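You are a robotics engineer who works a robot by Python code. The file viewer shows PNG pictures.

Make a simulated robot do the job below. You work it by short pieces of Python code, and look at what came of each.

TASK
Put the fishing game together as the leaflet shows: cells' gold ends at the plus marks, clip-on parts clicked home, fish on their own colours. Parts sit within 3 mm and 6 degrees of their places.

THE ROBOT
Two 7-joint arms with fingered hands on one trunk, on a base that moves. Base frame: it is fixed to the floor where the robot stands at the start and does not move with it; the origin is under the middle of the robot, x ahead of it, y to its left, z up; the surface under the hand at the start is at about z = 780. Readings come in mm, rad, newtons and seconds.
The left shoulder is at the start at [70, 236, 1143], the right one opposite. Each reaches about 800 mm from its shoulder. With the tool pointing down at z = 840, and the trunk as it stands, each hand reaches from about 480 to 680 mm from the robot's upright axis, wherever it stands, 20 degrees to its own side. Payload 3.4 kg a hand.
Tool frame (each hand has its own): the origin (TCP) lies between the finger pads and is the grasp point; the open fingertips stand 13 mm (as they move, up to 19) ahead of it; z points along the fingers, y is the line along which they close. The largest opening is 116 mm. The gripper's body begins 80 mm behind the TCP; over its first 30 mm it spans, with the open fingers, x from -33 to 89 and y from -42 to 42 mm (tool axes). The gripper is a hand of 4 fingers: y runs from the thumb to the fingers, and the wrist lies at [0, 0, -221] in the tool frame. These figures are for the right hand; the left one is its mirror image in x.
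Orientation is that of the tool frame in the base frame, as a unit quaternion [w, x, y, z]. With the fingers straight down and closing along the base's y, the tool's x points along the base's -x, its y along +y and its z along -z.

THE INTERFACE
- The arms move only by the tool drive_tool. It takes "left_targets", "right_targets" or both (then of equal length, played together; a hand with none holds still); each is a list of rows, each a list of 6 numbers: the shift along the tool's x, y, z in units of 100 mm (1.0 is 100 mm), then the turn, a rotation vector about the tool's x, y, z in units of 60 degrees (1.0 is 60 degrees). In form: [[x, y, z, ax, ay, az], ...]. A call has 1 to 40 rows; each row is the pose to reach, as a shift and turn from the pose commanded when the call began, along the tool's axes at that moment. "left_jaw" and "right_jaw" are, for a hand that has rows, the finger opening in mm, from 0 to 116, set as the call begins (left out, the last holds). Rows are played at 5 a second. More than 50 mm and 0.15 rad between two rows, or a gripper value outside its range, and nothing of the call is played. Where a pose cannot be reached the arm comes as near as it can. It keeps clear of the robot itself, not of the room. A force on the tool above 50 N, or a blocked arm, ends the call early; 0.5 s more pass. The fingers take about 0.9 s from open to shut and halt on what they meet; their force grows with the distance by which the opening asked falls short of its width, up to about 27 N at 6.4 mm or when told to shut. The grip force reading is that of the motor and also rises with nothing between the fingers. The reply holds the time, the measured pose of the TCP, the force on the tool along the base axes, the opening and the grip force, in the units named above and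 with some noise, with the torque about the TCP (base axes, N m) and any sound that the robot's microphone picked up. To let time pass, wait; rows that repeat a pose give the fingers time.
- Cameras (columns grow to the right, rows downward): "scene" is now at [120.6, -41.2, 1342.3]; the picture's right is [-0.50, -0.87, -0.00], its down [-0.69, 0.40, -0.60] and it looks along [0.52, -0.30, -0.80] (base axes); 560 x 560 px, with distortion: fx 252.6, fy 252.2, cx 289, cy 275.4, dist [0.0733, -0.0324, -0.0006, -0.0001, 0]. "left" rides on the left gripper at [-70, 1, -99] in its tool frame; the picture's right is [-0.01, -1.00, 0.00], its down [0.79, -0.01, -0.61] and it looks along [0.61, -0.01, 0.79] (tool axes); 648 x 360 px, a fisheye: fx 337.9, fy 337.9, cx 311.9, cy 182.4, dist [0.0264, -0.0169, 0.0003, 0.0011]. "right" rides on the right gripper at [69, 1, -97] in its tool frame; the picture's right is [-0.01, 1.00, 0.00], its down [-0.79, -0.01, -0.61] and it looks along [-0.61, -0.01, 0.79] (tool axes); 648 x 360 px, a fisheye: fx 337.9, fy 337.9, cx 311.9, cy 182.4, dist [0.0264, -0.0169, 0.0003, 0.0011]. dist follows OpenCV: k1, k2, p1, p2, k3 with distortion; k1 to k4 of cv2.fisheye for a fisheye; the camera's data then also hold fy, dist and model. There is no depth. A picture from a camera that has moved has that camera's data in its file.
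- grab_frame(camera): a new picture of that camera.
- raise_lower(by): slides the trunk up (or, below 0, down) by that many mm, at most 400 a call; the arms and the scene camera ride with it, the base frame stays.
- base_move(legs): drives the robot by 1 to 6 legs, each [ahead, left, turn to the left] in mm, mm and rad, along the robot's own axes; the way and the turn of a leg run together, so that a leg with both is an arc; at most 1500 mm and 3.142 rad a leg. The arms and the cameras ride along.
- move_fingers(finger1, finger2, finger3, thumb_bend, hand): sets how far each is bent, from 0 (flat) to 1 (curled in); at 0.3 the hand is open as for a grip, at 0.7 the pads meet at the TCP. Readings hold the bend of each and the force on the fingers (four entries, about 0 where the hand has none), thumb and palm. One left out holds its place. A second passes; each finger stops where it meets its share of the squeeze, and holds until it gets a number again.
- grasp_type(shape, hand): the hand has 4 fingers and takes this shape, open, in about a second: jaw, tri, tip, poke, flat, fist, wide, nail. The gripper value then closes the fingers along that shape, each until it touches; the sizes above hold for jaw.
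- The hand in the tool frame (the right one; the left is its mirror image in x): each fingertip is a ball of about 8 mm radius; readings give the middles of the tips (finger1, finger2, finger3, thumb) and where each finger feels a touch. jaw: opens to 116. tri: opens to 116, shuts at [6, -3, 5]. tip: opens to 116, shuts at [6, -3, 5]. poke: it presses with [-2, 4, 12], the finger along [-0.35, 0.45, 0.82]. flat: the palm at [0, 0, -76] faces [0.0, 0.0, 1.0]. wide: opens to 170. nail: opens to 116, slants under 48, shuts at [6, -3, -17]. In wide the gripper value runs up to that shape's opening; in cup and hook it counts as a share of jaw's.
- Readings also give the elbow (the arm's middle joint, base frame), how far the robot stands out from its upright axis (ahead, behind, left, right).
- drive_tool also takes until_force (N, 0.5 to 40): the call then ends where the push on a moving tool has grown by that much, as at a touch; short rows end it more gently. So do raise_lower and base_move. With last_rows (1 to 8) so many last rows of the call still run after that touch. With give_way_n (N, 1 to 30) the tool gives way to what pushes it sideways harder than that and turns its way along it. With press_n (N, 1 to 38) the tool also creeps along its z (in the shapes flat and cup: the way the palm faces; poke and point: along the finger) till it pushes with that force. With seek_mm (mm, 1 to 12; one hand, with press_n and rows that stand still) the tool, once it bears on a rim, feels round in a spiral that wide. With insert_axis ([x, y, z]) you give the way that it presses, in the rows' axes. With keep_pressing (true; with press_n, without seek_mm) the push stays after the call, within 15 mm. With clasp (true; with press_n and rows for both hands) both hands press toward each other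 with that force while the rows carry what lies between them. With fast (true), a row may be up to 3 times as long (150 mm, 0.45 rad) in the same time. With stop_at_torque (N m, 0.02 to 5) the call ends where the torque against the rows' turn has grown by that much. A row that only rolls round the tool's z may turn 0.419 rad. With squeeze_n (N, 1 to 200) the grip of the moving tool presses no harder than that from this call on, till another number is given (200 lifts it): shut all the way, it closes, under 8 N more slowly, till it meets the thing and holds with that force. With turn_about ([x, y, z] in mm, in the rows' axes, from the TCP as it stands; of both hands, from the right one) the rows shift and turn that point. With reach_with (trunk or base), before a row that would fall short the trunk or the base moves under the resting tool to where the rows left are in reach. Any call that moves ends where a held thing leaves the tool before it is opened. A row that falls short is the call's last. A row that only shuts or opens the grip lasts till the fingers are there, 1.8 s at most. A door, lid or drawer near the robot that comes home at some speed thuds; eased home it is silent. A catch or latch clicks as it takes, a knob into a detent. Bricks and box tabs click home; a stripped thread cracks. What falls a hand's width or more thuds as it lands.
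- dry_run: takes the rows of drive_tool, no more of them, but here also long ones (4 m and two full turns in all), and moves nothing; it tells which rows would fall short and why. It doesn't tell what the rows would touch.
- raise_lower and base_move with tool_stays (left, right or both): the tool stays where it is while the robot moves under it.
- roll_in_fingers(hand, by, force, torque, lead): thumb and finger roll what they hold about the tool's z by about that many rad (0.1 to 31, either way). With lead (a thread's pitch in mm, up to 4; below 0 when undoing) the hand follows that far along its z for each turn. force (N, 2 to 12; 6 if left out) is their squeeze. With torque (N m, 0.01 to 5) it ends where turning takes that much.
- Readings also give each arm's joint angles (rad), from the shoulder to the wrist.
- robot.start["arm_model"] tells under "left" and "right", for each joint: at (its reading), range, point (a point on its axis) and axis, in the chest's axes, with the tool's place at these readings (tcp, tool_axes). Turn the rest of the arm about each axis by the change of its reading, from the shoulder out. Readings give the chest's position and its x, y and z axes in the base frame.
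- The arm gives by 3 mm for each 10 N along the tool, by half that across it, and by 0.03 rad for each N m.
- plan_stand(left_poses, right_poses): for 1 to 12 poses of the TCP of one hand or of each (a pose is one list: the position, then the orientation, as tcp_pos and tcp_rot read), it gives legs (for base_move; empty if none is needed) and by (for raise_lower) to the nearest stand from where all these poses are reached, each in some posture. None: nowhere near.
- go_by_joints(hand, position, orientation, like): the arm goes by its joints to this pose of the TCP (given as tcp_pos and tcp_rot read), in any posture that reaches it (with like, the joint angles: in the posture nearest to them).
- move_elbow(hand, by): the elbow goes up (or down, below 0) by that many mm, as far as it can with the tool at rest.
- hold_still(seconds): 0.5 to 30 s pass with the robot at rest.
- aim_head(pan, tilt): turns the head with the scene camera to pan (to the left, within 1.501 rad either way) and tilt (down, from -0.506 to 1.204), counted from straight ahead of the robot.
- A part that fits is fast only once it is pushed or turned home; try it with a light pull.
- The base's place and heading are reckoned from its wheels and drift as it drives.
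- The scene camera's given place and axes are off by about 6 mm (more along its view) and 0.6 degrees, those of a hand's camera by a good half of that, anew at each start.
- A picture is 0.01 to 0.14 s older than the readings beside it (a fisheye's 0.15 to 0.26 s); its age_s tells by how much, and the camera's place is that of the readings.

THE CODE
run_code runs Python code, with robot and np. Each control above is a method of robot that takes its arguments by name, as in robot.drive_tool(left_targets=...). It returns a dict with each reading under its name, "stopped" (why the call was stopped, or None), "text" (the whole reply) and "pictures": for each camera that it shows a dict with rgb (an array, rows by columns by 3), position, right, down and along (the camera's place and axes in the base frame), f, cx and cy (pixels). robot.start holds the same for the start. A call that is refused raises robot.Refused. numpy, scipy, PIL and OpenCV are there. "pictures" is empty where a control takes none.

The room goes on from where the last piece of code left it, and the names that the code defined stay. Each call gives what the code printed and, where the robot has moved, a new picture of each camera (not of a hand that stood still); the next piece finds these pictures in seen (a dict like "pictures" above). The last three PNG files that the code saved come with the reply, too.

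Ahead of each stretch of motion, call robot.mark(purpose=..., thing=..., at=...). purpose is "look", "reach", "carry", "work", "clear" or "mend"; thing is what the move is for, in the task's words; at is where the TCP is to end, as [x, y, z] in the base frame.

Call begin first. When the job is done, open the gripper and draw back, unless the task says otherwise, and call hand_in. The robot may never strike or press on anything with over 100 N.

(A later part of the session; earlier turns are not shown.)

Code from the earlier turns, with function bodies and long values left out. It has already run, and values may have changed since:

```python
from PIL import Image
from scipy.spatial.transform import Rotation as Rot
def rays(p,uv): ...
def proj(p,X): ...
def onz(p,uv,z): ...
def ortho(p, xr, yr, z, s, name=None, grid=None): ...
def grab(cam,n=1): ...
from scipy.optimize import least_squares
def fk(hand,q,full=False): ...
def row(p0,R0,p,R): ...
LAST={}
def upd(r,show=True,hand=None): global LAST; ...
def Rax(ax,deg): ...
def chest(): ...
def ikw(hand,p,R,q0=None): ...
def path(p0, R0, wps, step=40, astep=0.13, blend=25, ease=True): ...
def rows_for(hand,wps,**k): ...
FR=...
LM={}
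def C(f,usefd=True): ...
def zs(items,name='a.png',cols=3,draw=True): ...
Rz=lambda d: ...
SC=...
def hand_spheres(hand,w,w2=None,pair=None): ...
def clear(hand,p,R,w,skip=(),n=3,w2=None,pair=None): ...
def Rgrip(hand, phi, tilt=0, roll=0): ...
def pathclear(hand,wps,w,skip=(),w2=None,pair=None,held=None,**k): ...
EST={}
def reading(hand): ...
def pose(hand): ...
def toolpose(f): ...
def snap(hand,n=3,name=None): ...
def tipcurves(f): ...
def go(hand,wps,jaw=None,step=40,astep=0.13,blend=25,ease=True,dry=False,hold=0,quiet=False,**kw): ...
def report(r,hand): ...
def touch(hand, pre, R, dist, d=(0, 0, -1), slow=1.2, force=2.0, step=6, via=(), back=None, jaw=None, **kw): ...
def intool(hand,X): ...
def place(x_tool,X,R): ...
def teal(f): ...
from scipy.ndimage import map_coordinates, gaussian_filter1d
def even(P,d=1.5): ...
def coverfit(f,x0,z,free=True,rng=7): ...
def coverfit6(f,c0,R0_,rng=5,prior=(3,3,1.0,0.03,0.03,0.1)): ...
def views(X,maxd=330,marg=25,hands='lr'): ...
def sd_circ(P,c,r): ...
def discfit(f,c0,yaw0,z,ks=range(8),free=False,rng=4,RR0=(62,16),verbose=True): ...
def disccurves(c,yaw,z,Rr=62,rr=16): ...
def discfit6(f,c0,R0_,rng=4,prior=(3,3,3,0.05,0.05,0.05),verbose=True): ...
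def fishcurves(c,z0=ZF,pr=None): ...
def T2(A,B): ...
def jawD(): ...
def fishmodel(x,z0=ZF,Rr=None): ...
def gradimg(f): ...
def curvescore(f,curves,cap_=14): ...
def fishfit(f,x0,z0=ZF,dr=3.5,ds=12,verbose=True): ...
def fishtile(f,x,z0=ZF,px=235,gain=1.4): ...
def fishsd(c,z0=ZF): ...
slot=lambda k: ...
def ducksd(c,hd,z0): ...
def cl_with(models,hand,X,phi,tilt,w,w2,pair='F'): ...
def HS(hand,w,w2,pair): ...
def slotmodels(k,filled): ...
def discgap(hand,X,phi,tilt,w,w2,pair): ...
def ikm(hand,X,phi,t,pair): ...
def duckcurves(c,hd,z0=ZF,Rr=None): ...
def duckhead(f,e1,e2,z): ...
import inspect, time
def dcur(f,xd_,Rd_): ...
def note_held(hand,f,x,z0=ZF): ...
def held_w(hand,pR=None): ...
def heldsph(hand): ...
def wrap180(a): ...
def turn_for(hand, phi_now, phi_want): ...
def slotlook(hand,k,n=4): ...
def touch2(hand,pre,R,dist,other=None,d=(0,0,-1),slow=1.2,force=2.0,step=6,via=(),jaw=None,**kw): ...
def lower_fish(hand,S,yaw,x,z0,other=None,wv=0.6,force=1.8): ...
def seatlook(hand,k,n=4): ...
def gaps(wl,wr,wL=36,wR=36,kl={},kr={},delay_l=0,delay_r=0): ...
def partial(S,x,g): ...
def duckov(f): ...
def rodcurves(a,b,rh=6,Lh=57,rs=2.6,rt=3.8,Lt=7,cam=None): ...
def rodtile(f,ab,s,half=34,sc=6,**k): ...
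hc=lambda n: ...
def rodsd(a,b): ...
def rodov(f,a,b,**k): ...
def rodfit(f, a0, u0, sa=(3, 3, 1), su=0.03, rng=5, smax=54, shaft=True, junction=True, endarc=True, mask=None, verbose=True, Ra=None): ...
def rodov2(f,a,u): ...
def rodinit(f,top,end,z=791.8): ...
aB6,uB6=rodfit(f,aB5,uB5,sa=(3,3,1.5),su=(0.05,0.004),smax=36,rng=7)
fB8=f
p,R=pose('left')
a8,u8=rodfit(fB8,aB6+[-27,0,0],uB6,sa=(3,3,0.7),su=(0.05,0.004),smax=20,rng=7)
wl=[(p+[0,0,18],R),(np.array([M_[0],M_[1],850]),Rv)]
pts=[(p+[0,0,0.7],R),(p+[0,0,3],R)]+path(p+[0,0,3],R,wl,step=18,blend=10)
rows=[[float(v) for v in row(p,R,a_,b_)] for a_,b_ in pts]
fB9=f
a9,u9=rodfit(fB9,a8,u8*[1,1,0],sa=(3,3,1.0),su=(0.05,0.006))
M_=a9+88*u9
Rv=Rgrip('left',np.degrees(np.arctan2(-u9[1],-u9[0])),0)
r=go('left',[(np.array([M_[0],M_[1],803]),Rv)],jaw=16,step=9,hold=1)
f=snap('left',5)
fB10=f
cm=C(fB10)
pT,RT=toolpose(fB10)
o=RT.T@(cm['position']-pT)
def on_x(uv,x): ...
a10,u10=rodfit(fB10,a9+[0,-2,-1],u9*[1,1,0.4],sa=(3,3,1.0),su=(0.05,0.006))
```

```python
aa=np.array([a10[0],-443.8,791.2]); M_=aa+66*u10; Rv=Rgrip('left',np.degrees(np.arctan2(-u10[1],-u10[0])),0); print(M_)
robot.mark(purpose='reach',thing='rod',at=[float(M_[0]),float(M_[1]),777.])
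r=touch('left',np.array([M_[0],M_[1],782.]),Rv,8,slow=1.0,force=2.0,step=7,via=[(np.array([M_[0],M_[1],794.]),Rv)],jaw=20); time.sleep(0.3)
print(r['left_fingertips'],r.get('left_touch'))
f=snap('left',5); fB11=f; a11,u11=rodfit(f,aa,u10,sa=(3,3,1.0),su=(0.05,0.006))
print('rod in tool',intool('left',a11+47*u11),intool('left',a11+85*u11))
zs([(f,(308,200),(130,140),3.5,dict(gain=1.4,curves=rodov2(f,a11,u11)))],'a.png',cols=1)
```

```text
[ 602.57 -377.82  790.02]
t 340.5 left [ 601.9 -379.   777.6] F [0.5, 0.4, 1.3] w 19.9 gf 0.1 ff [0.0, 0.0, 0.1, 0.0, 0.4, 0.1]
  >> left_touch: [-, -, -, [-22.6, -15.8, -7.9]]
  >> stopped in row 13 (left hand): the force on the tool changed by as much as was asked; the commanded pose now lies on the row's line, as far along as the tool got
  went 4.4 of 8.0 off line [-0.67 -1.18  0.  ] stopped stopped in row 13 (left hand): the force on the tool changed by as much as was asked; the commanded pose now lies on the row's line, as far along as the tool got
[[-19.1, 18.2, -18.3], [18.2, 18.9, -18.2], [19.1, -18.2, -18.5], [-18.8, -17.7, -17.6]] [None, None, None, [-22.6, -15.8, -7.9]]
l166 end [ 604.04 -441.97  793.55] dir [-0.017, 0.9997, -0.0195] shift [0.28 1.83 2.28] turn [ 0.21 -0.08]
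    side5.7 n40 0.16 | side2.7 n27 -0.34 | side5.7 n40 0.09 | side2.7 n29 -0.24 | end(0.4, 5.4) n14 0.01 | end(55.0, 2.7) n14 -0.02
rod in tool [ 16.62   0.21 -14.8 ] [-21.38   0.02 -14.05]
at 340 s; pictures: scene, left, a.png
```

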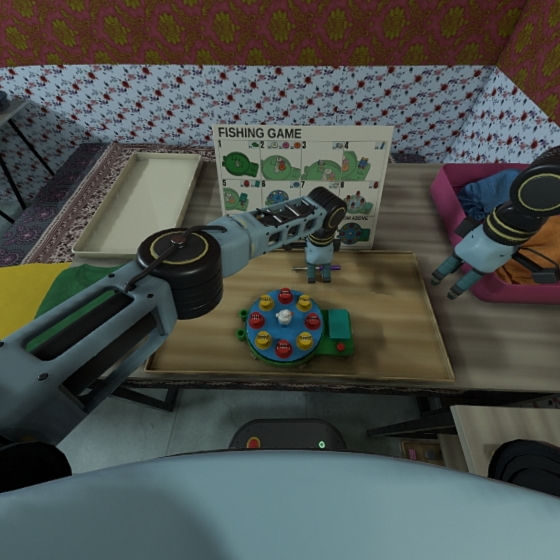

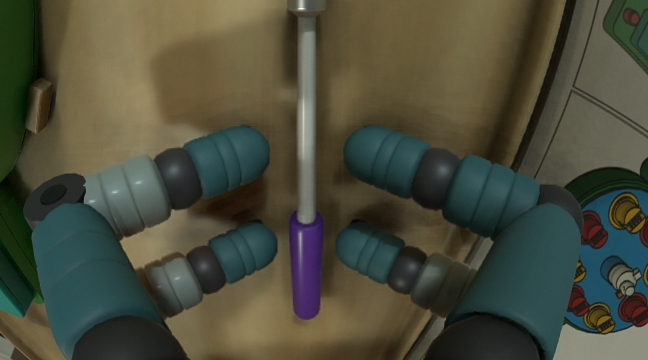

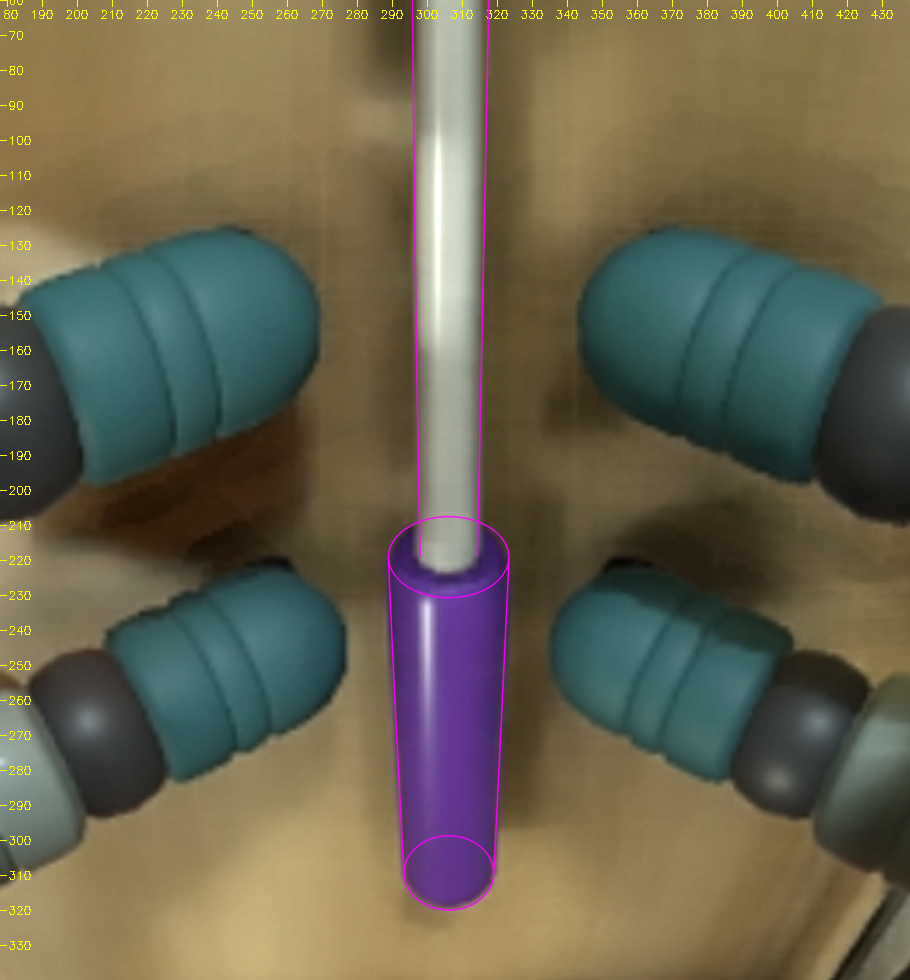

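```python
r=robot.drive_tool(left_targets=[[0.]*6]*4,left_jaw=0.,squeeze_n=5.,press_n=3.); upd(r,False); report(r,'left'); print(r['left_fingertips'],r['left_bend']); EST['left']=(0.5*(reading('left')[0]+pose('left')[0]),pose('left')[1]); time.sleep(0.3)
f=snap('left',5); fB12=f
zs([(f,(308,200),(130,140),3.5,dict(gain=1.4,curves=rodov2(f,a11,u11)))],'a.png',cols=1)
```

```text
t 342.6 left [ 601.9 -378.7  777.6] F [-1.7, 1.3, 5.2] w 2.5 gf 4.6 ff [3.3, 6.0, 5.4, 0.0, 2.1, 0.0]
  >> left_mean force: [0.03, -0.07, 2.8]
  >> left_touch: [[-18.6, 1.5, -14.7], [19.1, 6.1, -16.1], [19.5, -4.7, -16.3], [-19.0, -1.8, -13.9]]
  >> right_mean force: [-0.03, -0.15, -0.26]
[[-19.0, 7.5, -18.9], [19.3, 11.3, -16.8], [19.2, -11.2, -17.1], [-18.9, -7.0, -17.9]] [0.76, 0.73, 0.73, 0.53]
at 343 s; pictures: scene, left, a.png
```

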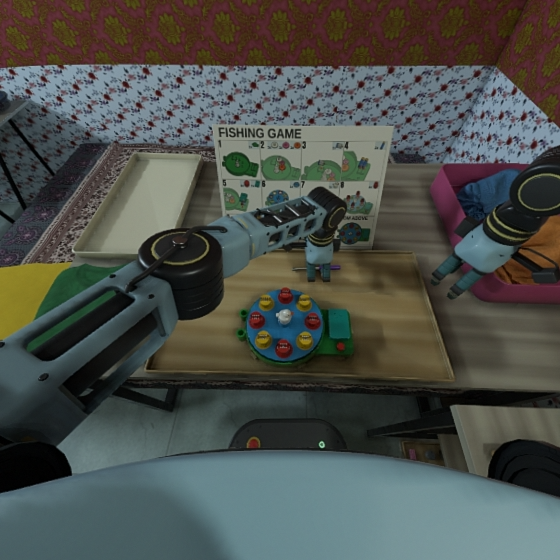

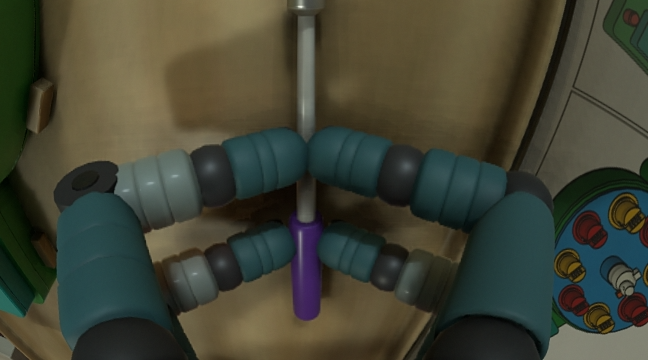

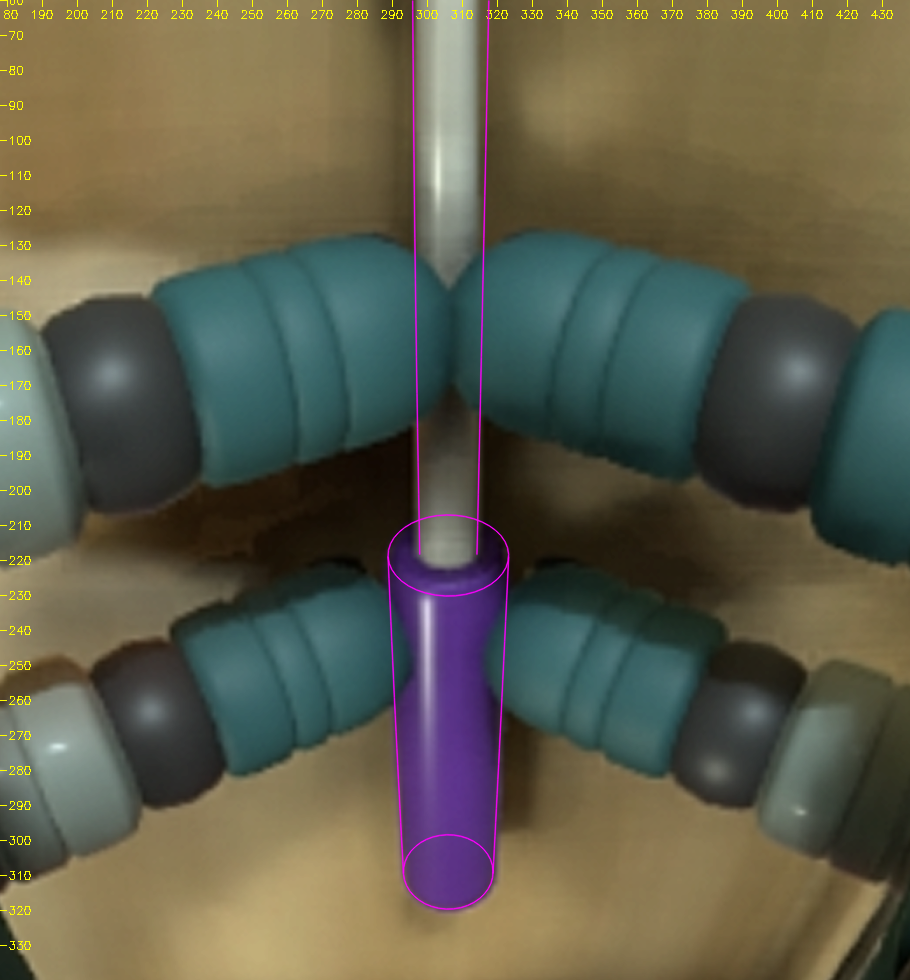

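```python
p,R=pose('left')
robot.mark(purpose='carry',thing='rod',at=[float(LM['HN'][0]),float(LM['HN'][1]-15),854.])
r=go('left',[(p+[0,0,24],R)],step=8,ease=False,hold=1); time.sleep(0.5)
print(r['left_fingertips'])
f=snap('left',5); fB13=f
tp,tR=toolpose(fB11); at_=tR.T@(a11-tp); ut_=tR.T@u11
p,R=toolpose(f)
zs([(f,(308,180),(130,178),2.8,dict(gain=1.4,curves=rodov2(f,p+R@at_,R@ut_)))],'a.png',cols=1)
```

```text
t 343.8 left [ 602.6 -377.6  802.3] F [-0.6, 1.0, -0.5] w 2.0 gf 4.9 ff [0.4, 4.7, 4.9, 0.0, 0.4, 0.1]
  >> left_touch: [[-14.0, 2.2, -11.5], [18.7, 6.3, -15.4], [18.6, -5.2, -16.5], [-17.4, -0.7, -13.0]]
  rows 4 err [-0.51  0.9   0.37] [-0.2  -0.01 -0.02] q [1.351, -0.255, -1.698, 0.649, 1.496, -1.354, -2.189]
[[-19.8, 6.3, -19.2], [19.3, 11.3, -16.8], [19.2, -11.2, -17.1], [-19.7, -6.7, -19.3]]
at 344 s; pictures: scene, left, a.png
```

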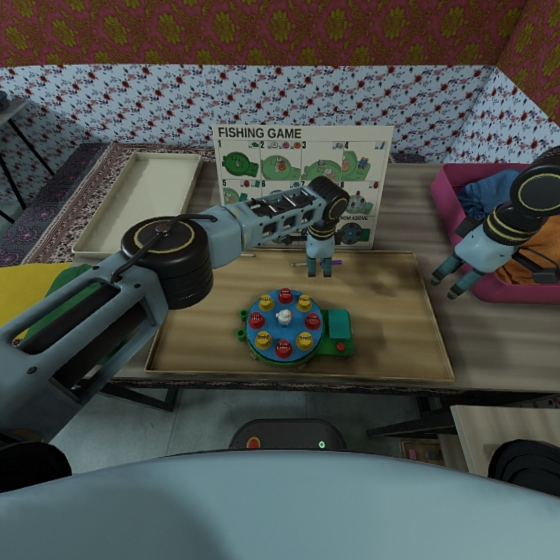

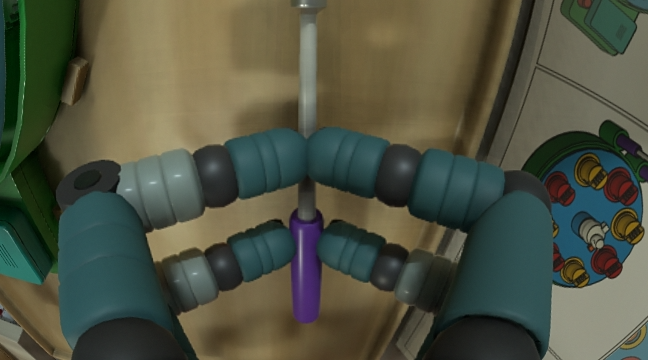

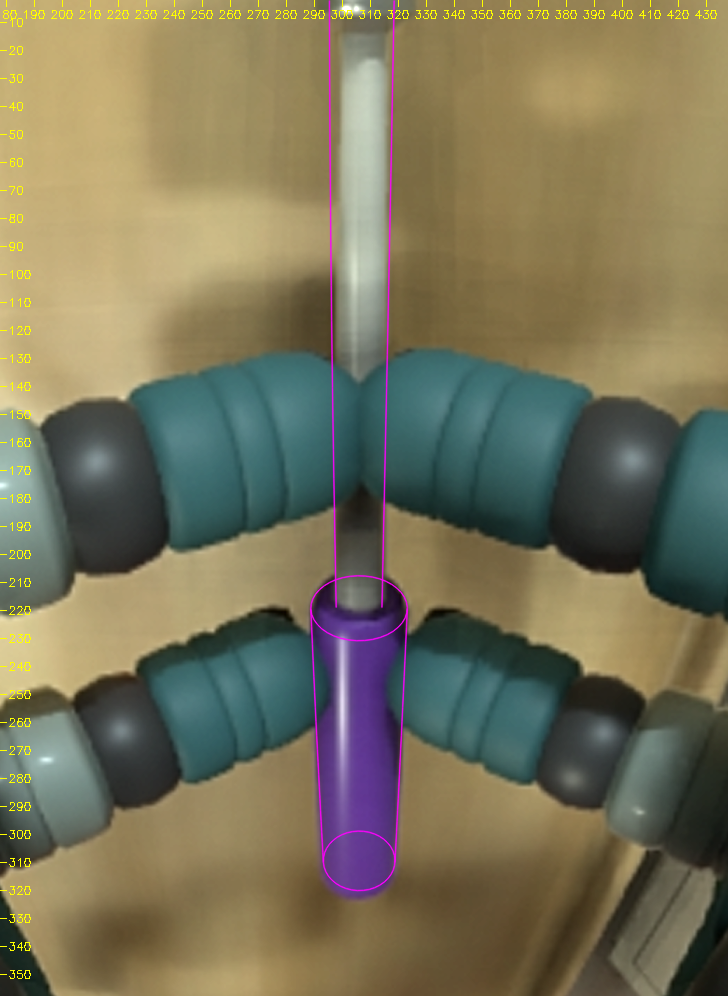

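```python
def feat(f,x0,y0,y1,kind,sign):
    im=FR[f][1]['rgb'].astype(np.float32); sc=(im[...,2]-im[...,1])/(im.sum(2)+60)*250 if kind=='pur' else im[...,1]
    ys=np.arange(y0,y1,0.1); pr=np.mean([map_coordinates(sc,[ys,np.full(len(ys),x0+dx)],order=1) for dx in (-2,-1,0,1,2)],0); g=sign*gaussian_filter1d(pr,6,order=1); return np.array([x0,ys[g.argmax()]])
zs([(f_,(307,y_),(30,22),9,dict(gain=1.5)) for f_ in (fB11,fB13) for y_ in (14,220,315)],'a.png',cols=3)
for f_ in (fB11,fB12,fB13): print(f_,feat(f_,306,310,330,'pur',-1),feat(f_,306,212,232,'pur',1))
```

```text
l166 [306.  318.8] [306.  224.1]
l167 [306.  319.8] [306.  222.5]
l168 [306.  322.8] [306.  220.9]
at 344 s; pictures: a.png
```

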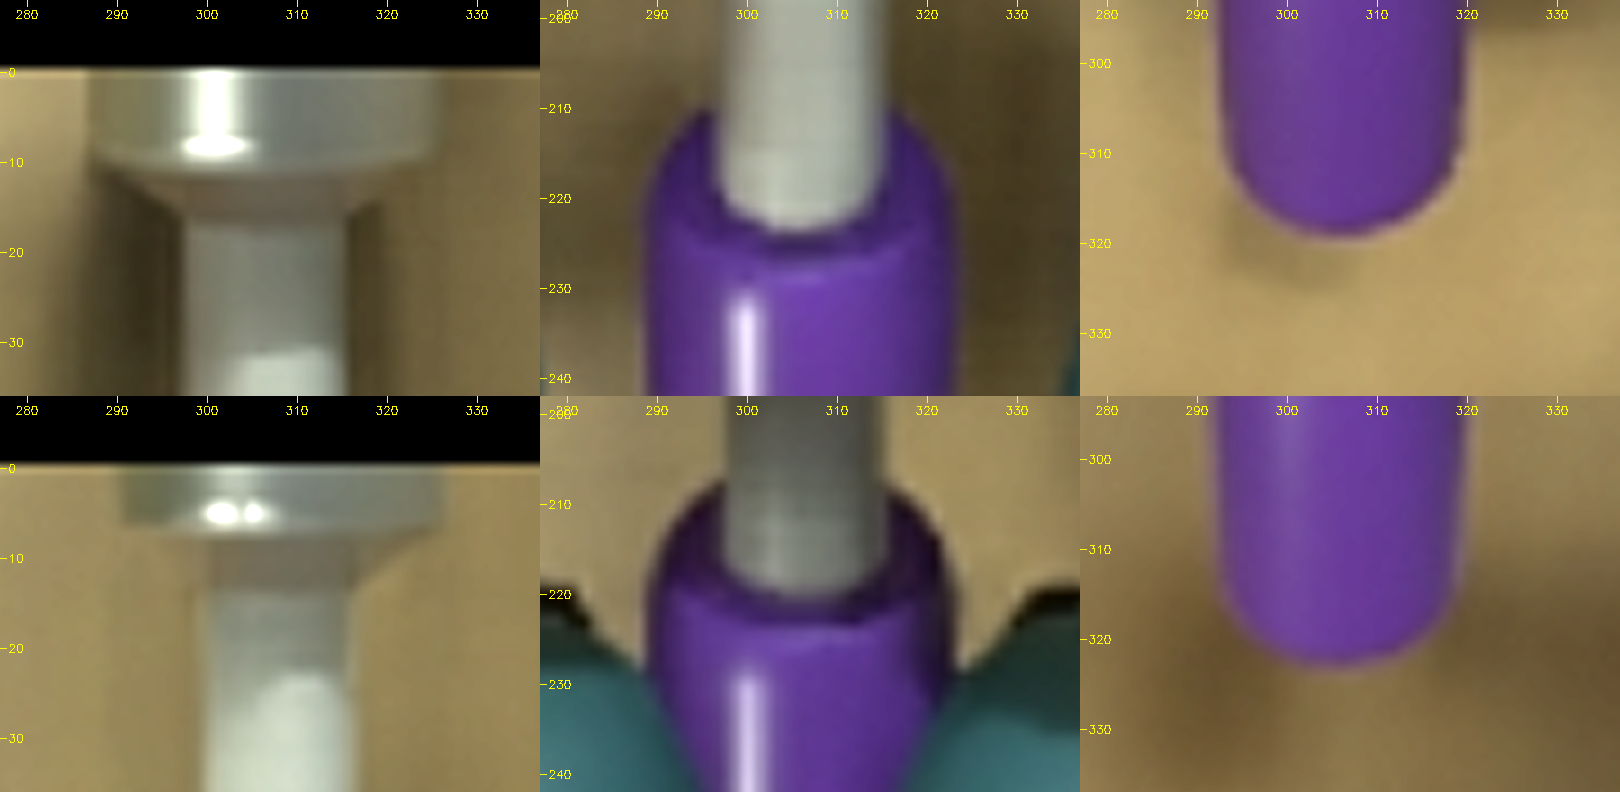

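```python
def toolrays(f,uv):
    cm=C(f); pT,RT=toolpose(f); return RT.T@(cm['position']-pT),rays(cm,np.array(uv,float).reshape(-1,2))@RT
def toolproj(f,X):
    pT,RT=toolpose(f); return proj(C(f),pT+np.array(X,float).reshape(-1,3)@RT.T)
# calibrate on the lying rod: axis 13.8 mm back from the TCP at the handle
o,D=toolrays(fB11,[[306,318.8],[306,224.1],[286.6,10.0],[326,10.0]])
zax=lambda x:-13.8+0.012*(19-x)
def hit(d,dz): 
    P=o
    for i in range(5): P=o+d*((zax(P[0])-dz-o[2])/d[2])
    return P
Pe=hit(D[0],5.5); Pj=hit(D[1],2.9); Ph=[hit(D[2],0),hit(D[3],0)]; print(Pe,Pj,Ph)
SJ=Pe[0]-Pj[0]; SH=Pe[0]-(Ph[0][0]+Ph[1][0])/2; RHD=abs(Ph[0][1]-Ph[1][1])/2; print('junction',SJ,'head',SH,RHD)
def rod_in_tool(f,e,j,h1=None,h2=None,x0=None,prior=None):
    def mod(y):
        u=np.array([-1,y[3],y[4]]); u/=np.linalg.norm(u); w=np.cross(u,[0,1.,0]); w/=np.linalg.norm(w); w*=-np.sign(w[2]); n=np.cross(w,u); return y[:3],u,w,n
    def res(y):
        a,u,w,n=mod(y); out=[(toolproj(f,a+5.5*w)[0]-e)/0.3,(toolproj(f,a+SJ*u+2.9*w)[0]-j)/0.3]
        if h1 is not None:
            H=toolproj(f,[a+SH*u+RHD*n,a+SH*u-RHD*n]); H=H[np.argsort(H[:,0])]; out+=[(H[0]-h1)/0.4,(H[1]-h2)/0.4]
        return np.concatenate(out)
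    s=least_squares(res,[65,0,-14,0,0]); a,u,_,_=mod(s.x); print(f,'end',a,'dir',np.round(u,4).tolist(),'pitch %.1f yaw %.1f'%(np.degrees(np.arcsin(u[2])),np.degrees(np.arcsin(u[1]))),'res',np.round(s.fun,1),'at F',a+(a[0]-19)*u/-u[0]); return a,u
_=rod_in_tool(fB11,(306.0,318.8),(305.8,224.1),(286.6,10.0),(326,10.0))
ra,ru=rod_in_tool(fB13,(305.8,322.8),(306.3,220.9),(290,6.3),(326.3,6.3))
```

```text
[ 65.27   0.48 -19.86] [  9.26   0.18 -16.58] [array([-56.42,   4.66, -12.89]), array([-56.43,  -4.67, -12.89])]
junction 56.01667867003965 head 121.69808560663358 4.664333720686691
l166 end [ 65.26   0.47 -14.4 ] dir [-0.9999, -0.0039, 0.012] pitch 0.7 yaw -0.2 res [ 0.1  0.  -0.1 -0.  -0.  -0.2  0.   0.2] at F [ 19.     0.29 -13.85]
l168 end [ 64.71   0.53 -17.01] dir [-0.9971, -0.0077, 0.076] pitch 4.4 yaw -0.4 res [ 0.1  0.2 -0.1 -0.5 -1.2 -0.3  1.2  0.6] at F [ 19.     0.18 -13.53]
at 344 s; pictures: none, as the robot has not moved
```

```python
_hs_jaw=hand_spheres if '_hs_jaw' not in globals() else _hs_jaw
NAIL={'left':True,'right':False}
def hand_spheres(hand,w,w2=None,pair=None):
    c,rr,tags=_hs_jaw(hand,w,w2,pair)
    if not NAIL[hand] or w>48: return c,rr,tags
    keep=[i for i,t in enumerate(tags) if t in ('palm','cam','body','wrist')]; S=[(*c[i],rr[i],tags[i]) for i in keep]; sg=-1 if hand=='left' else 1
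    for x in (-19,19):
        yt=(w+16)/2; tip=np.array([yt,-18.]); dip=np.array([yt+15.2,-29.5]); pip=np.array([48+0.75*yt,-41.]); mcp=np.array([28,-82.])
        for s in (-1,1):
            S.append((x,s*(yt-2.3),-10.5,2.5,'nail'))
            for a,b,r0,r1,n,tag in ((tip,dip,8,8.3,4,'tip'),(dip,pip,8.8,10.5,7,'mid'),(pip,mcp,12,12.5,7,'prox')):
                for t in np.linspace(0,1,n): q=a+(b-a)*t; S.append((x,s*q[0],q[1],r0+(r1-r0)*t,tag+('N' if x*sg>0 else 'F')))
    return np.array([s[:3] for s in S]),np.array([s[3] for s in S]),[s[4] for s in S]
ra=np.array([64.7,0.5,-17.3]); ru=np.array([-0.996,-0.008,0.086]); ru/=np.linalg.norm(ru)
def Rup(phi,ru):
    R=Rgrip('left',phi,90); v=R@ru; ax=np.cross(v,[0,0,1.]); return Rot.from_rotvec(ax/np.linalg.norm(ax)*np.arcsin(np.linalg.norm(ax))).as_matrix()@R
SC.pop('rodB')
for H in ('HN','HF'):
    for ph in (70,80,90,100,110):
        R=Rup(ph,ru); p,_=place(ra,[*LM[H][:2],788.5],R); q,ep,er,mg=ikw('left',p,R,[0.3,1.2,-0.9,2,2.3,-0.8,-0.1])
        print(H,ph,clear('left',p,R,16,n=4),'ik %.1f %.2f'%(ep,mg),q,'wrist',p+R@[0,0,-221])
P=np.array([[x,y,800.] for x in (300,350,400,450,500,550) for y in np.arange(-20,80,2.)]); d=SC['shirts'](P); print([(x,P[(P[:,0]==x)&(d<=0),1].min() if ((P[:,0]==x)&(d<=0)).any() else None) for x in (300,350,400,450,500,550)], [z for z in range(790,860,5) if SC['shirts'](np.array([[450,120,z]]))[0]<=0])
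```

```text
HN 70 [(-24.1, 'wallL', 'wrist'), (-12.1, 'floor', 'wrist'), (6.7, 'disc', 'tipF'), (7.2, 'HF', 'proxF')] ik 0.0 0.42 [ 0.13  0.6  -0.48  1.49  2.26 -1.58 -0.2 ] wrist [485.28  -1.12 835.44]
HN 80 [(-22.0, 'wallL', 'wrist'), (-12.1, 'floor', 'wrist'), (-0.6, 'shirts', 'wrist'), (9.0, 'HF', 'midF')] ik 0.0 0.56 [-0.05  0.59 -0.33  1.62  2.22 -1.45 -0.19] wrist [450.17   8.28 835.44]
HN 90 [(-21.3, 'wallL', 'wrist'), (-12.1, 'floor', 'wrist'), (-2.5, 'shirts', 'wrist'), (11.4, 'disc', 'nail')] ik 0.0 0.67 [-0.22  0.55 -0.22  1.74  2.19 -1.31 -0.2 ] wrist [413.96  11.44 835.44]
HN 100 [(-22.7, 'wallL', 'wrist'), (-12.1, 'floor', 'wrist'), (-11.3, 'wallN', 'wrist'), (1.9, 'shirts', 'wrist')] ik 0.0 0.67 [-0.37  0.51 -0.13  1.85  2.16 -1.17 -0.23] wrist [377.75   8.26 835.44]
HN 110 [(-24.5, 'wallL', 'wrist'), (-24.5, 'wallN', 'wrist'), (-12.1, 'floor', 'wrist'), (12.1, 'disc', 'nail')] ik 0.0 0.57 [-0.51  0.44 -0.08  1.94  2.14 -1.03 -0.27] wrist [342.65  -1.15 835.44]
HF 70 [(-24.2, 'wallL', 'wrist'), (-12.1, 'floor', 'wrist'), (7.7, 'shirts', 'wrist'), (12.5, 'HF', 'tipF')] ik 0.0 0.36 [ 0.31  0.52 -0.53  1.27  2.25 -1.65 -0.21] wrist [533.07  -2.95 835.44]
HF 80 [(-22.2, 'wallL', 'wrist'), (-12.1, 'floor', 'wrist'), (-0.5, 'shirts', 'wrist'), (12.5, 'HF', 'tipF')] ik 0.0 0.50 [ 0.13  0.51 -0.37  1.43  2.2  -1.51 -0.17] wrist [497.96   6.45 835.44]
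HF 90 [(-21.4, 'wallL', 'wrist'), (-12.1, 'floor', 'wrist'), (-2.4, 'shirts', 'wrist'), (10.6, 'disc', 'tipF')] ik 0.0 0.65 [-0.03  0.5  -0.25  1.58  2.17 -1.35 -0.16] wrist [461.75   9.61 835.44]
HF 100 [(-22.9, 'wallL', 'wrist'), (-12.1, 'floor', 'wrist'), (2.1, 'shirts', 'wrist'), (8.1, 'disc', 'tipF')] ik 0.0 0.72 [-0.19  0.47 -0.17  1.71  2.14 -1.19 -0.18] wrist [425.54   6.43 835.44]
HF 110 [(-24.5, 'wallL', 'wrist'), (-12.1, 'floor', 'wrist'), (-3.6, 'wallN', 'wrist'), (5.8, 'disc', 'tipF')] ik 0.0 0.69 [-0.32  0.42 -0.12  1.82  2.11 -1.03 -0.21] wrist [390.44  -2.98 835.44]
[(300, None), (350, None), (400, np.float64(72.0)), (450, np.float64(70.0)), (500, np.float64(68.0)), (550, np.float64(68.0))] [790, 795, 800, 805, 810, 815, 820, 825, 830, 835]
at 344 s; pictures: none, as the robot has not moved
```

```python
FR['S9']=('scene',grab('scene',6)); cs=C('S9')
def jframes(hand,q):
    c,A=chest(); T_,RT_,pts,axs=fk(hand,q,True); return c+pts@A.T,axs@A.T,c+A@T_,A@RT_
cur=[]
tl=[]
for h in ('left','right'):
    P,Ax,T_,RT_=jframes(h,LAST[h+'_joint angles']); W=P[5]; a=Ax[5]; e1=np.cross(a,Ax[6]); e1/=np.linalg.norm(e1); e2=np.cross(a,e1); t=np.linspace(0,2*np.pi,60)[:,None]
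    print(h,W,a,T_+RT_@[0,0,-221])
    cu=[W+s*a+40*(np.cos(t)*e1+np.sin(t)*e2) for s in (-32,32)]
    cu+=[T_+RT_@[0,0,z]+r_*(np.cos(t)*RT_[:,0]+np.sin(t)*RT_[:,1]) for z,r_ in ((-165,33),(-120,38))]
    tl.append(('S9',W-[0,0,30],55,8,dict(gain=1.8,curves=cu)))
zs(tl,'a.png',cols=2)
for y in (414,462): 
    P=np.array([[y,yy,792.] for yy in np.arange(-60,20,0.5)]); d=SC['wallL'](P); print(P[d<=0][[0,-1],1])
im1=ortho(cs,(300,620),(-120,140),797,3,grid=20); Image.fromarray(np.clip(im1.astype(float)*1.6,0,255).astype(np.uint8)).save('b.png')
```

```text
left [ 600.35 -375.84 1024.73] [-0.8 -0.6 -0. ] [ 600.32 -376.   1024.23]
right [ 470.3  -620.49 1153.56] [ 0.65 -0.76  0.  ] [ 470.37 -620.55 1153.16]
[-9.5 -5. ]
[-11.   -6.5]
at 344 s; pictures: a.png, b.png
```

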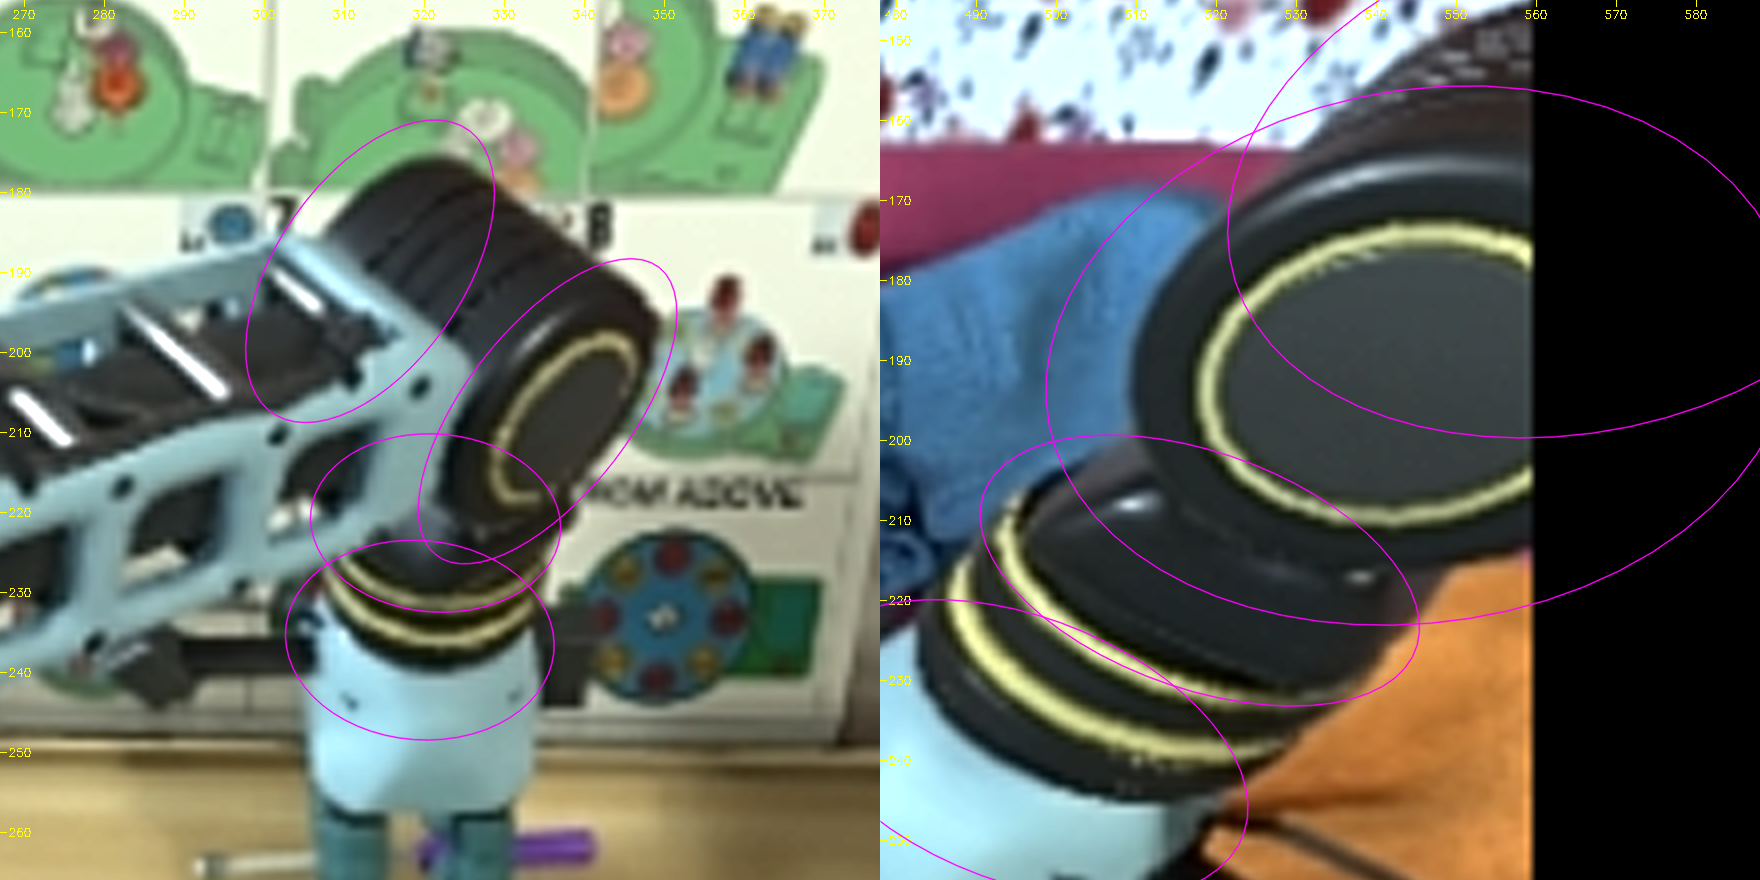

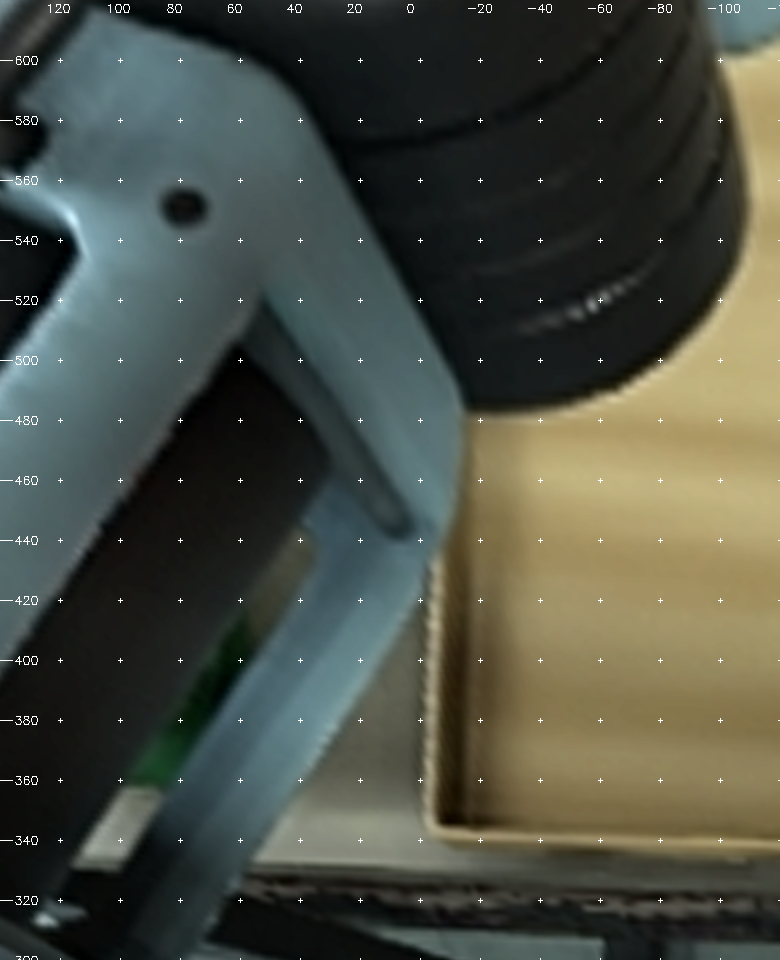

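```python
_hs_nail=hand_spheres if '_hs_nail' not in globals() else _hs_nail
def hand_spheres(hand,w,w2=None,pair=None):
    c,rr,tags=_hs_nail(hand,w,w2,pair); rr=rr.copy(); rr[[i for i,t in enumerate(tags) if t=='wrist']]=47.5; return c,rr,tags
def rodheld(ra,ru):
    s=np.r_[np.arange(4,54,7),np.arange(58,130,6)]; return ra+s[:,None]*ru,np.where(s<56,6,np.where(s>120,4.7,3))
def Rplace(phi,ru,lean=1.5): return Rax(Rz(phi)@[0,1,0],-lean)@Rup(phi,ru)
RP=Rplace(92,ru); print(RP[:,2],RP@ru)
p,R=pose('left')
hov=place(ra,[*LM['HN'][:2],819],RP)
wl=[(p+[-8,15,62],Rgrip('left',-80,2)),(np.array([560,-275,895.]),Rgrip('left',-25,8)),(np.array([505,-200,905.]),Rgrip('left',35,32)),(hov[0]+[25,12,32],Rgrip('left',82,75)),(hov[0]+[0,0,16],RP),hov]
kl=dict(step=36,blend=25)
print(pathclear('left',wl,6,held=rodheld(ra,ru),**kl)); rows=rows_for('left',wl,**kl); print(len(rows),hov[0]+RP@[0,0,-221])
t=robot.dry_run(left_targets=rows)['text']; print(t[:600])
q=LAST['left_joint angles']
for i,(pp,RR) in enumerate(path(p,R,wl,**kl)):
    q,ep,er,mg=ikw('left',pp,RR,q); P,Ax,_,_=jframes('left',q)
    if i%3==0 or i==len(rows)-1: print(i,np.round(q,2),'%.1f %.2f'%(ep,mg),'elbow',np.round(P[3]),'wrist',np.round(P[5]))
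```

```text
[ 0.04 -1.    0.06] [ 0.   -0.03  1.  ]
[(3.0, 'HN', 'held', [415.0, -210.0, 885.0]), (6.6, 'rim', 'held', [415.0, -210.0, 885.0]), (8.7, 'disc', 'held', [415.0, -210.0, 885.0]), (21.6, 's2', 'held', [415.0, -210.0, 885.0])]
31 [406.73  10.01 871.38]
left hand would fall short: row 30, 31 (row 30: joint 4 at its end (1 is at the shoulder); short by 4.0 mm and 2.635 rad; another posture of the arm reaches the last pose; with reach_with the robot looks for a place from which the rows are in reach)
left fingertips at the last pose, as now bent (base frame): [[419.0, -190.0, 901.0], [424.0, -194.0, 863.0], [402.0, -194.0, 863.0], [406.0, -190.0, 901.0]]
0 [ 1.35 -0.23 -1.61  0.7   1.42 -1.43 -2.12] 0.0 0.17 elbow [ 403. -149. 1093.] wrist [ 601. -376. 1042.]
3 [ 1.49 -0.07 -1.66  0.98  1.55 -1.52 -1.69] 0.0 0.33 elbow [ 420. -106. 1126.] wrist [ 594. -354. 1092.]
6 [ 1.56  0.07 -1.71  1.16  1.66 -1.53 -1.27] 0.0 0.47 elbow [ 425.  -68. 1143.] wrist [ 590. -321. 1104.]
9 [ 1.6   0.2  -1.74  1.28  1.75 -1.54 -0.9 ] 0.0 0.47 elbow [ 424.  -34. 1154.] wrist [ 590. -286. 1113.]
12 [ 1.58  0.33 -1.71  1.33  1.88 -1.57 -0.63] 0.0 0.44 elbow [ 419.    1. 1148.] wrist [ 604. -237. 1110.]
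15 [ 1.51  0.49 -1.64  1.41  1.97 -1.57 -0.34] 0.0 0.43 elbow [ 405.   44. 1134.] wrist [ 608. -181. 1102.]
18 [ 1.37  0.67 -1.49  1.53  2.03 -1.53 -0.08] 0.0 0.47 elbow [ 379.   89. 1107.] wrist [ 598. -122. 1087.]
21 [ 1.01  0.87 -1.15  1.69  2.09 -1.43  0.04] 0.0 0.58 elbow [ 324.  133. 1055.] wrist [ 565.  -53. 1051.]
24 [ 0.41  0.91 -0.61  1.87  2.09 -1.32  0.15] 0.0 0.65 elbow [245. 148. 995.] wrist [ 508.   -5. 1004.]
27 [-0.13  0.63 -0.13  1.96  2.01 -1.32  0.15] 0.0 0.55 elbow [150. 100. 925.] wrist [443.  15. 938.]
30 [-0.29  0.4  -0.03  1.89  2.   -1.38 -0.01] 0.0 0.62 elbow [105.  47. 900.] wrist [407.  11. 871.]
at 344 s; pictures: scene
```

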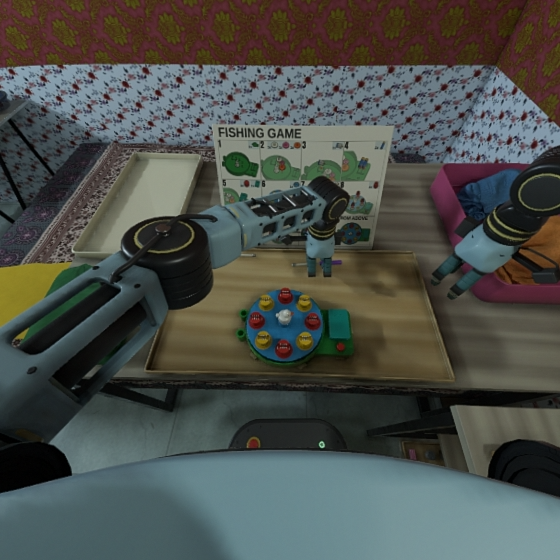

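```python
def mkpath(H,ph,lean=1.5,zend=819,v=0):
    RP=Rplace(ph,ru,lean); hov=place(ra,[*LM[H][:2],zend],RP)
    if v==0: wl=[(p+[-8,15,62],Rgrip('left',-80,2)),(np.array([560,-275,895.]),Rgrip('left',-25,8)),(np.array([505,-200,905.]),Rgrip('left',35,32)),(hov[0]+[25,12,32],Rgrip('left',ph-10,75)),(hov[0]+[0,0,16],RP),hov]
    else: wl=[(p+[-8,15,62],Rgrip('left',-80,2)),(np.array([545,-275,895.]),Rgrip('left',-25,15)),(np.array([480,-200,905.]),Rgrip('left',30,50)),(hov[0]+[15,5,28],Rgrip('left',ph-15,86)),(hov[0]+[0,0,16],RP),hov]
    return wl,RP
for H in ('HN','HF'):
  for ph in (70,80,92,105):
    for v in (0,1):
        wl,RP=mkpath(H,ph,v=v); ext=wl+[(wl[-1][0]-[0,0,24],RP)]
        rows=rows_for('left',ext,**kl); t=robot.dry_run(left_targets=rows)['text'].split('\n')[0]; print(H,ph,v,len(rows),t[:170])
```

```text
HN 70 0 30 every row is in reach
HN 70 1 29 every row is in reach
HN 80 0 31 every row is in reach
HN 80 1 30 every row is in reach
HN 92 0 32 left hand would fall short: row 30, 31, 32 (row 30: joint 4 at its end (1 is at the shoulder); short by 6.0 mm and 2.635 rad; another posture of the arm reaches the last 
HN 92 1 31 left hand would fall short: row 29, 30, 31 (row 29: joint 4 at its end (1 is at the shoulder); short by 5.0 mm and 2.601 rad; another posture of the arm reaches the last 
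HN 105 0 33 left hand would fall short: row 28, 29, 30, 31, 32, 33 (row 28: joint 4 at its end (1 is at the shoulder); short by 4.0 mm and 2.409 rad; another posture of the arm reach
HN 105 1 33 left hand would fall short: row 29, 30, 31, 32, 33 (row 29: joint 4 at its end (1 is at the shoulder); short by 4.0 mm and 2.531 rad; another posture of the arm reaches t
HF 70 0 30 every row is in reach
HF 70 1 29 every row is in reach
HF 80 0 31 every row is in reach
HF 80 1 30 every row is in reach
HF 92 0 32 left hand would fall short: row 30, 31, 32 (row 30: joint 4 at its end (1 is at the shoulder); short by 5.0 mm and 2.321 rad; another posture of the arm reaches the last 
HF 92 1 31 left hand would fall short: row 29, 30, 31 (row 29: joint 4 at its end (1 is at the shoulder); short by 5.0 mm and 2.269 rad; another posture of the arm reaches the last 
HF 105 0 33 left hand would fall short: row 28, 32, 33 (row 28: joint 4 at its end (1 is at the shoulder); short by 2.0 mm and 2.007 rad; another posture of the arm reaches the last 
HF 105 1 33 left hand would fall short: row 29, 30, 31, 32, 33 (row 29: joint 4 at its end (1 is at the shoulder); short by 1.0 mm and 2.199 rad; another posture of the arm reaches t
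at 344 s; pictures: scene
```

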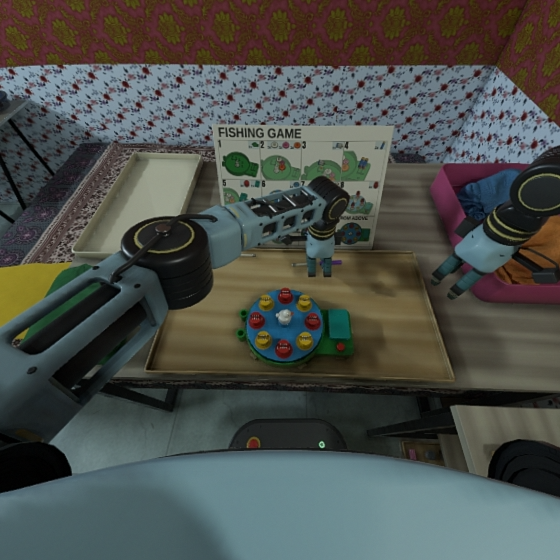

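```python
wl,RP=mkpath('HN',82); print(pathclear('left',wl,6,held=rodheld(ra,ru),**kl), np.degrees(Rot.from_matrix(R.T@RP).magnitude()))
wl[-1]=(wl[-1][0]+[0,0,2],RP)
robot.mark(purpose='carry',thing='rod',at=[float(v) for v in place(ra,[*LM['HN'][:2],798],RP)[0]])
r=go('left',wl,dry=True,hold=1,**kl); time.sleep(0.4)
print(r['left_elbow'],r['left_fingertips'])
f=snap('left',5); fP1=f
pp,RR=toolpose(f)
zs([(f,(324,180),(324,180),2.6,dict(gain=1.4,curves=rodov2(f,pp+RR@ra,RR@ru)+hc('HN')+hc('HF')))],'a.png',cols=1)
```

```text
[(3.0, 'HN', 'held', [412.0, -210.0, 885.0]), (6.6, 'rim', 'held', [412.0, -210.0, 885.0]), (8.7, 'disc', 'held', [412.0, -210.0, 885.0]), (21.7, 's2', 'held', [412.0, -210.0, 885.0])] 173.9418717719104
t 348.3 left [ 497.2 -204.3  904.2] F [0.5, 0.1, -0.5] w 0.0 gf 4.9 ff [0.1, 0.0, 0.0, 0.0, 0.0, 0.1]
  >> stopped in row 21 (left hand): the held thing left the tool; the commanded pose is now the measured one
  rows 31 err [85.03  6.04 17.58] [ 50.2  -31.42 -40.41] q [1.361, 0.677, -1.477, 1.541, 2.028, -1.55, -0.086]
[376.6, 87.5, 1106.3] [[-19.3, 5.2, -18.7], [18.3, 6.9, -19.2], [19.2, -7.6, -18.4], [-18.7, -6.3, -17.1]]
at 348 s; pictures: scene, left, a.png
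```

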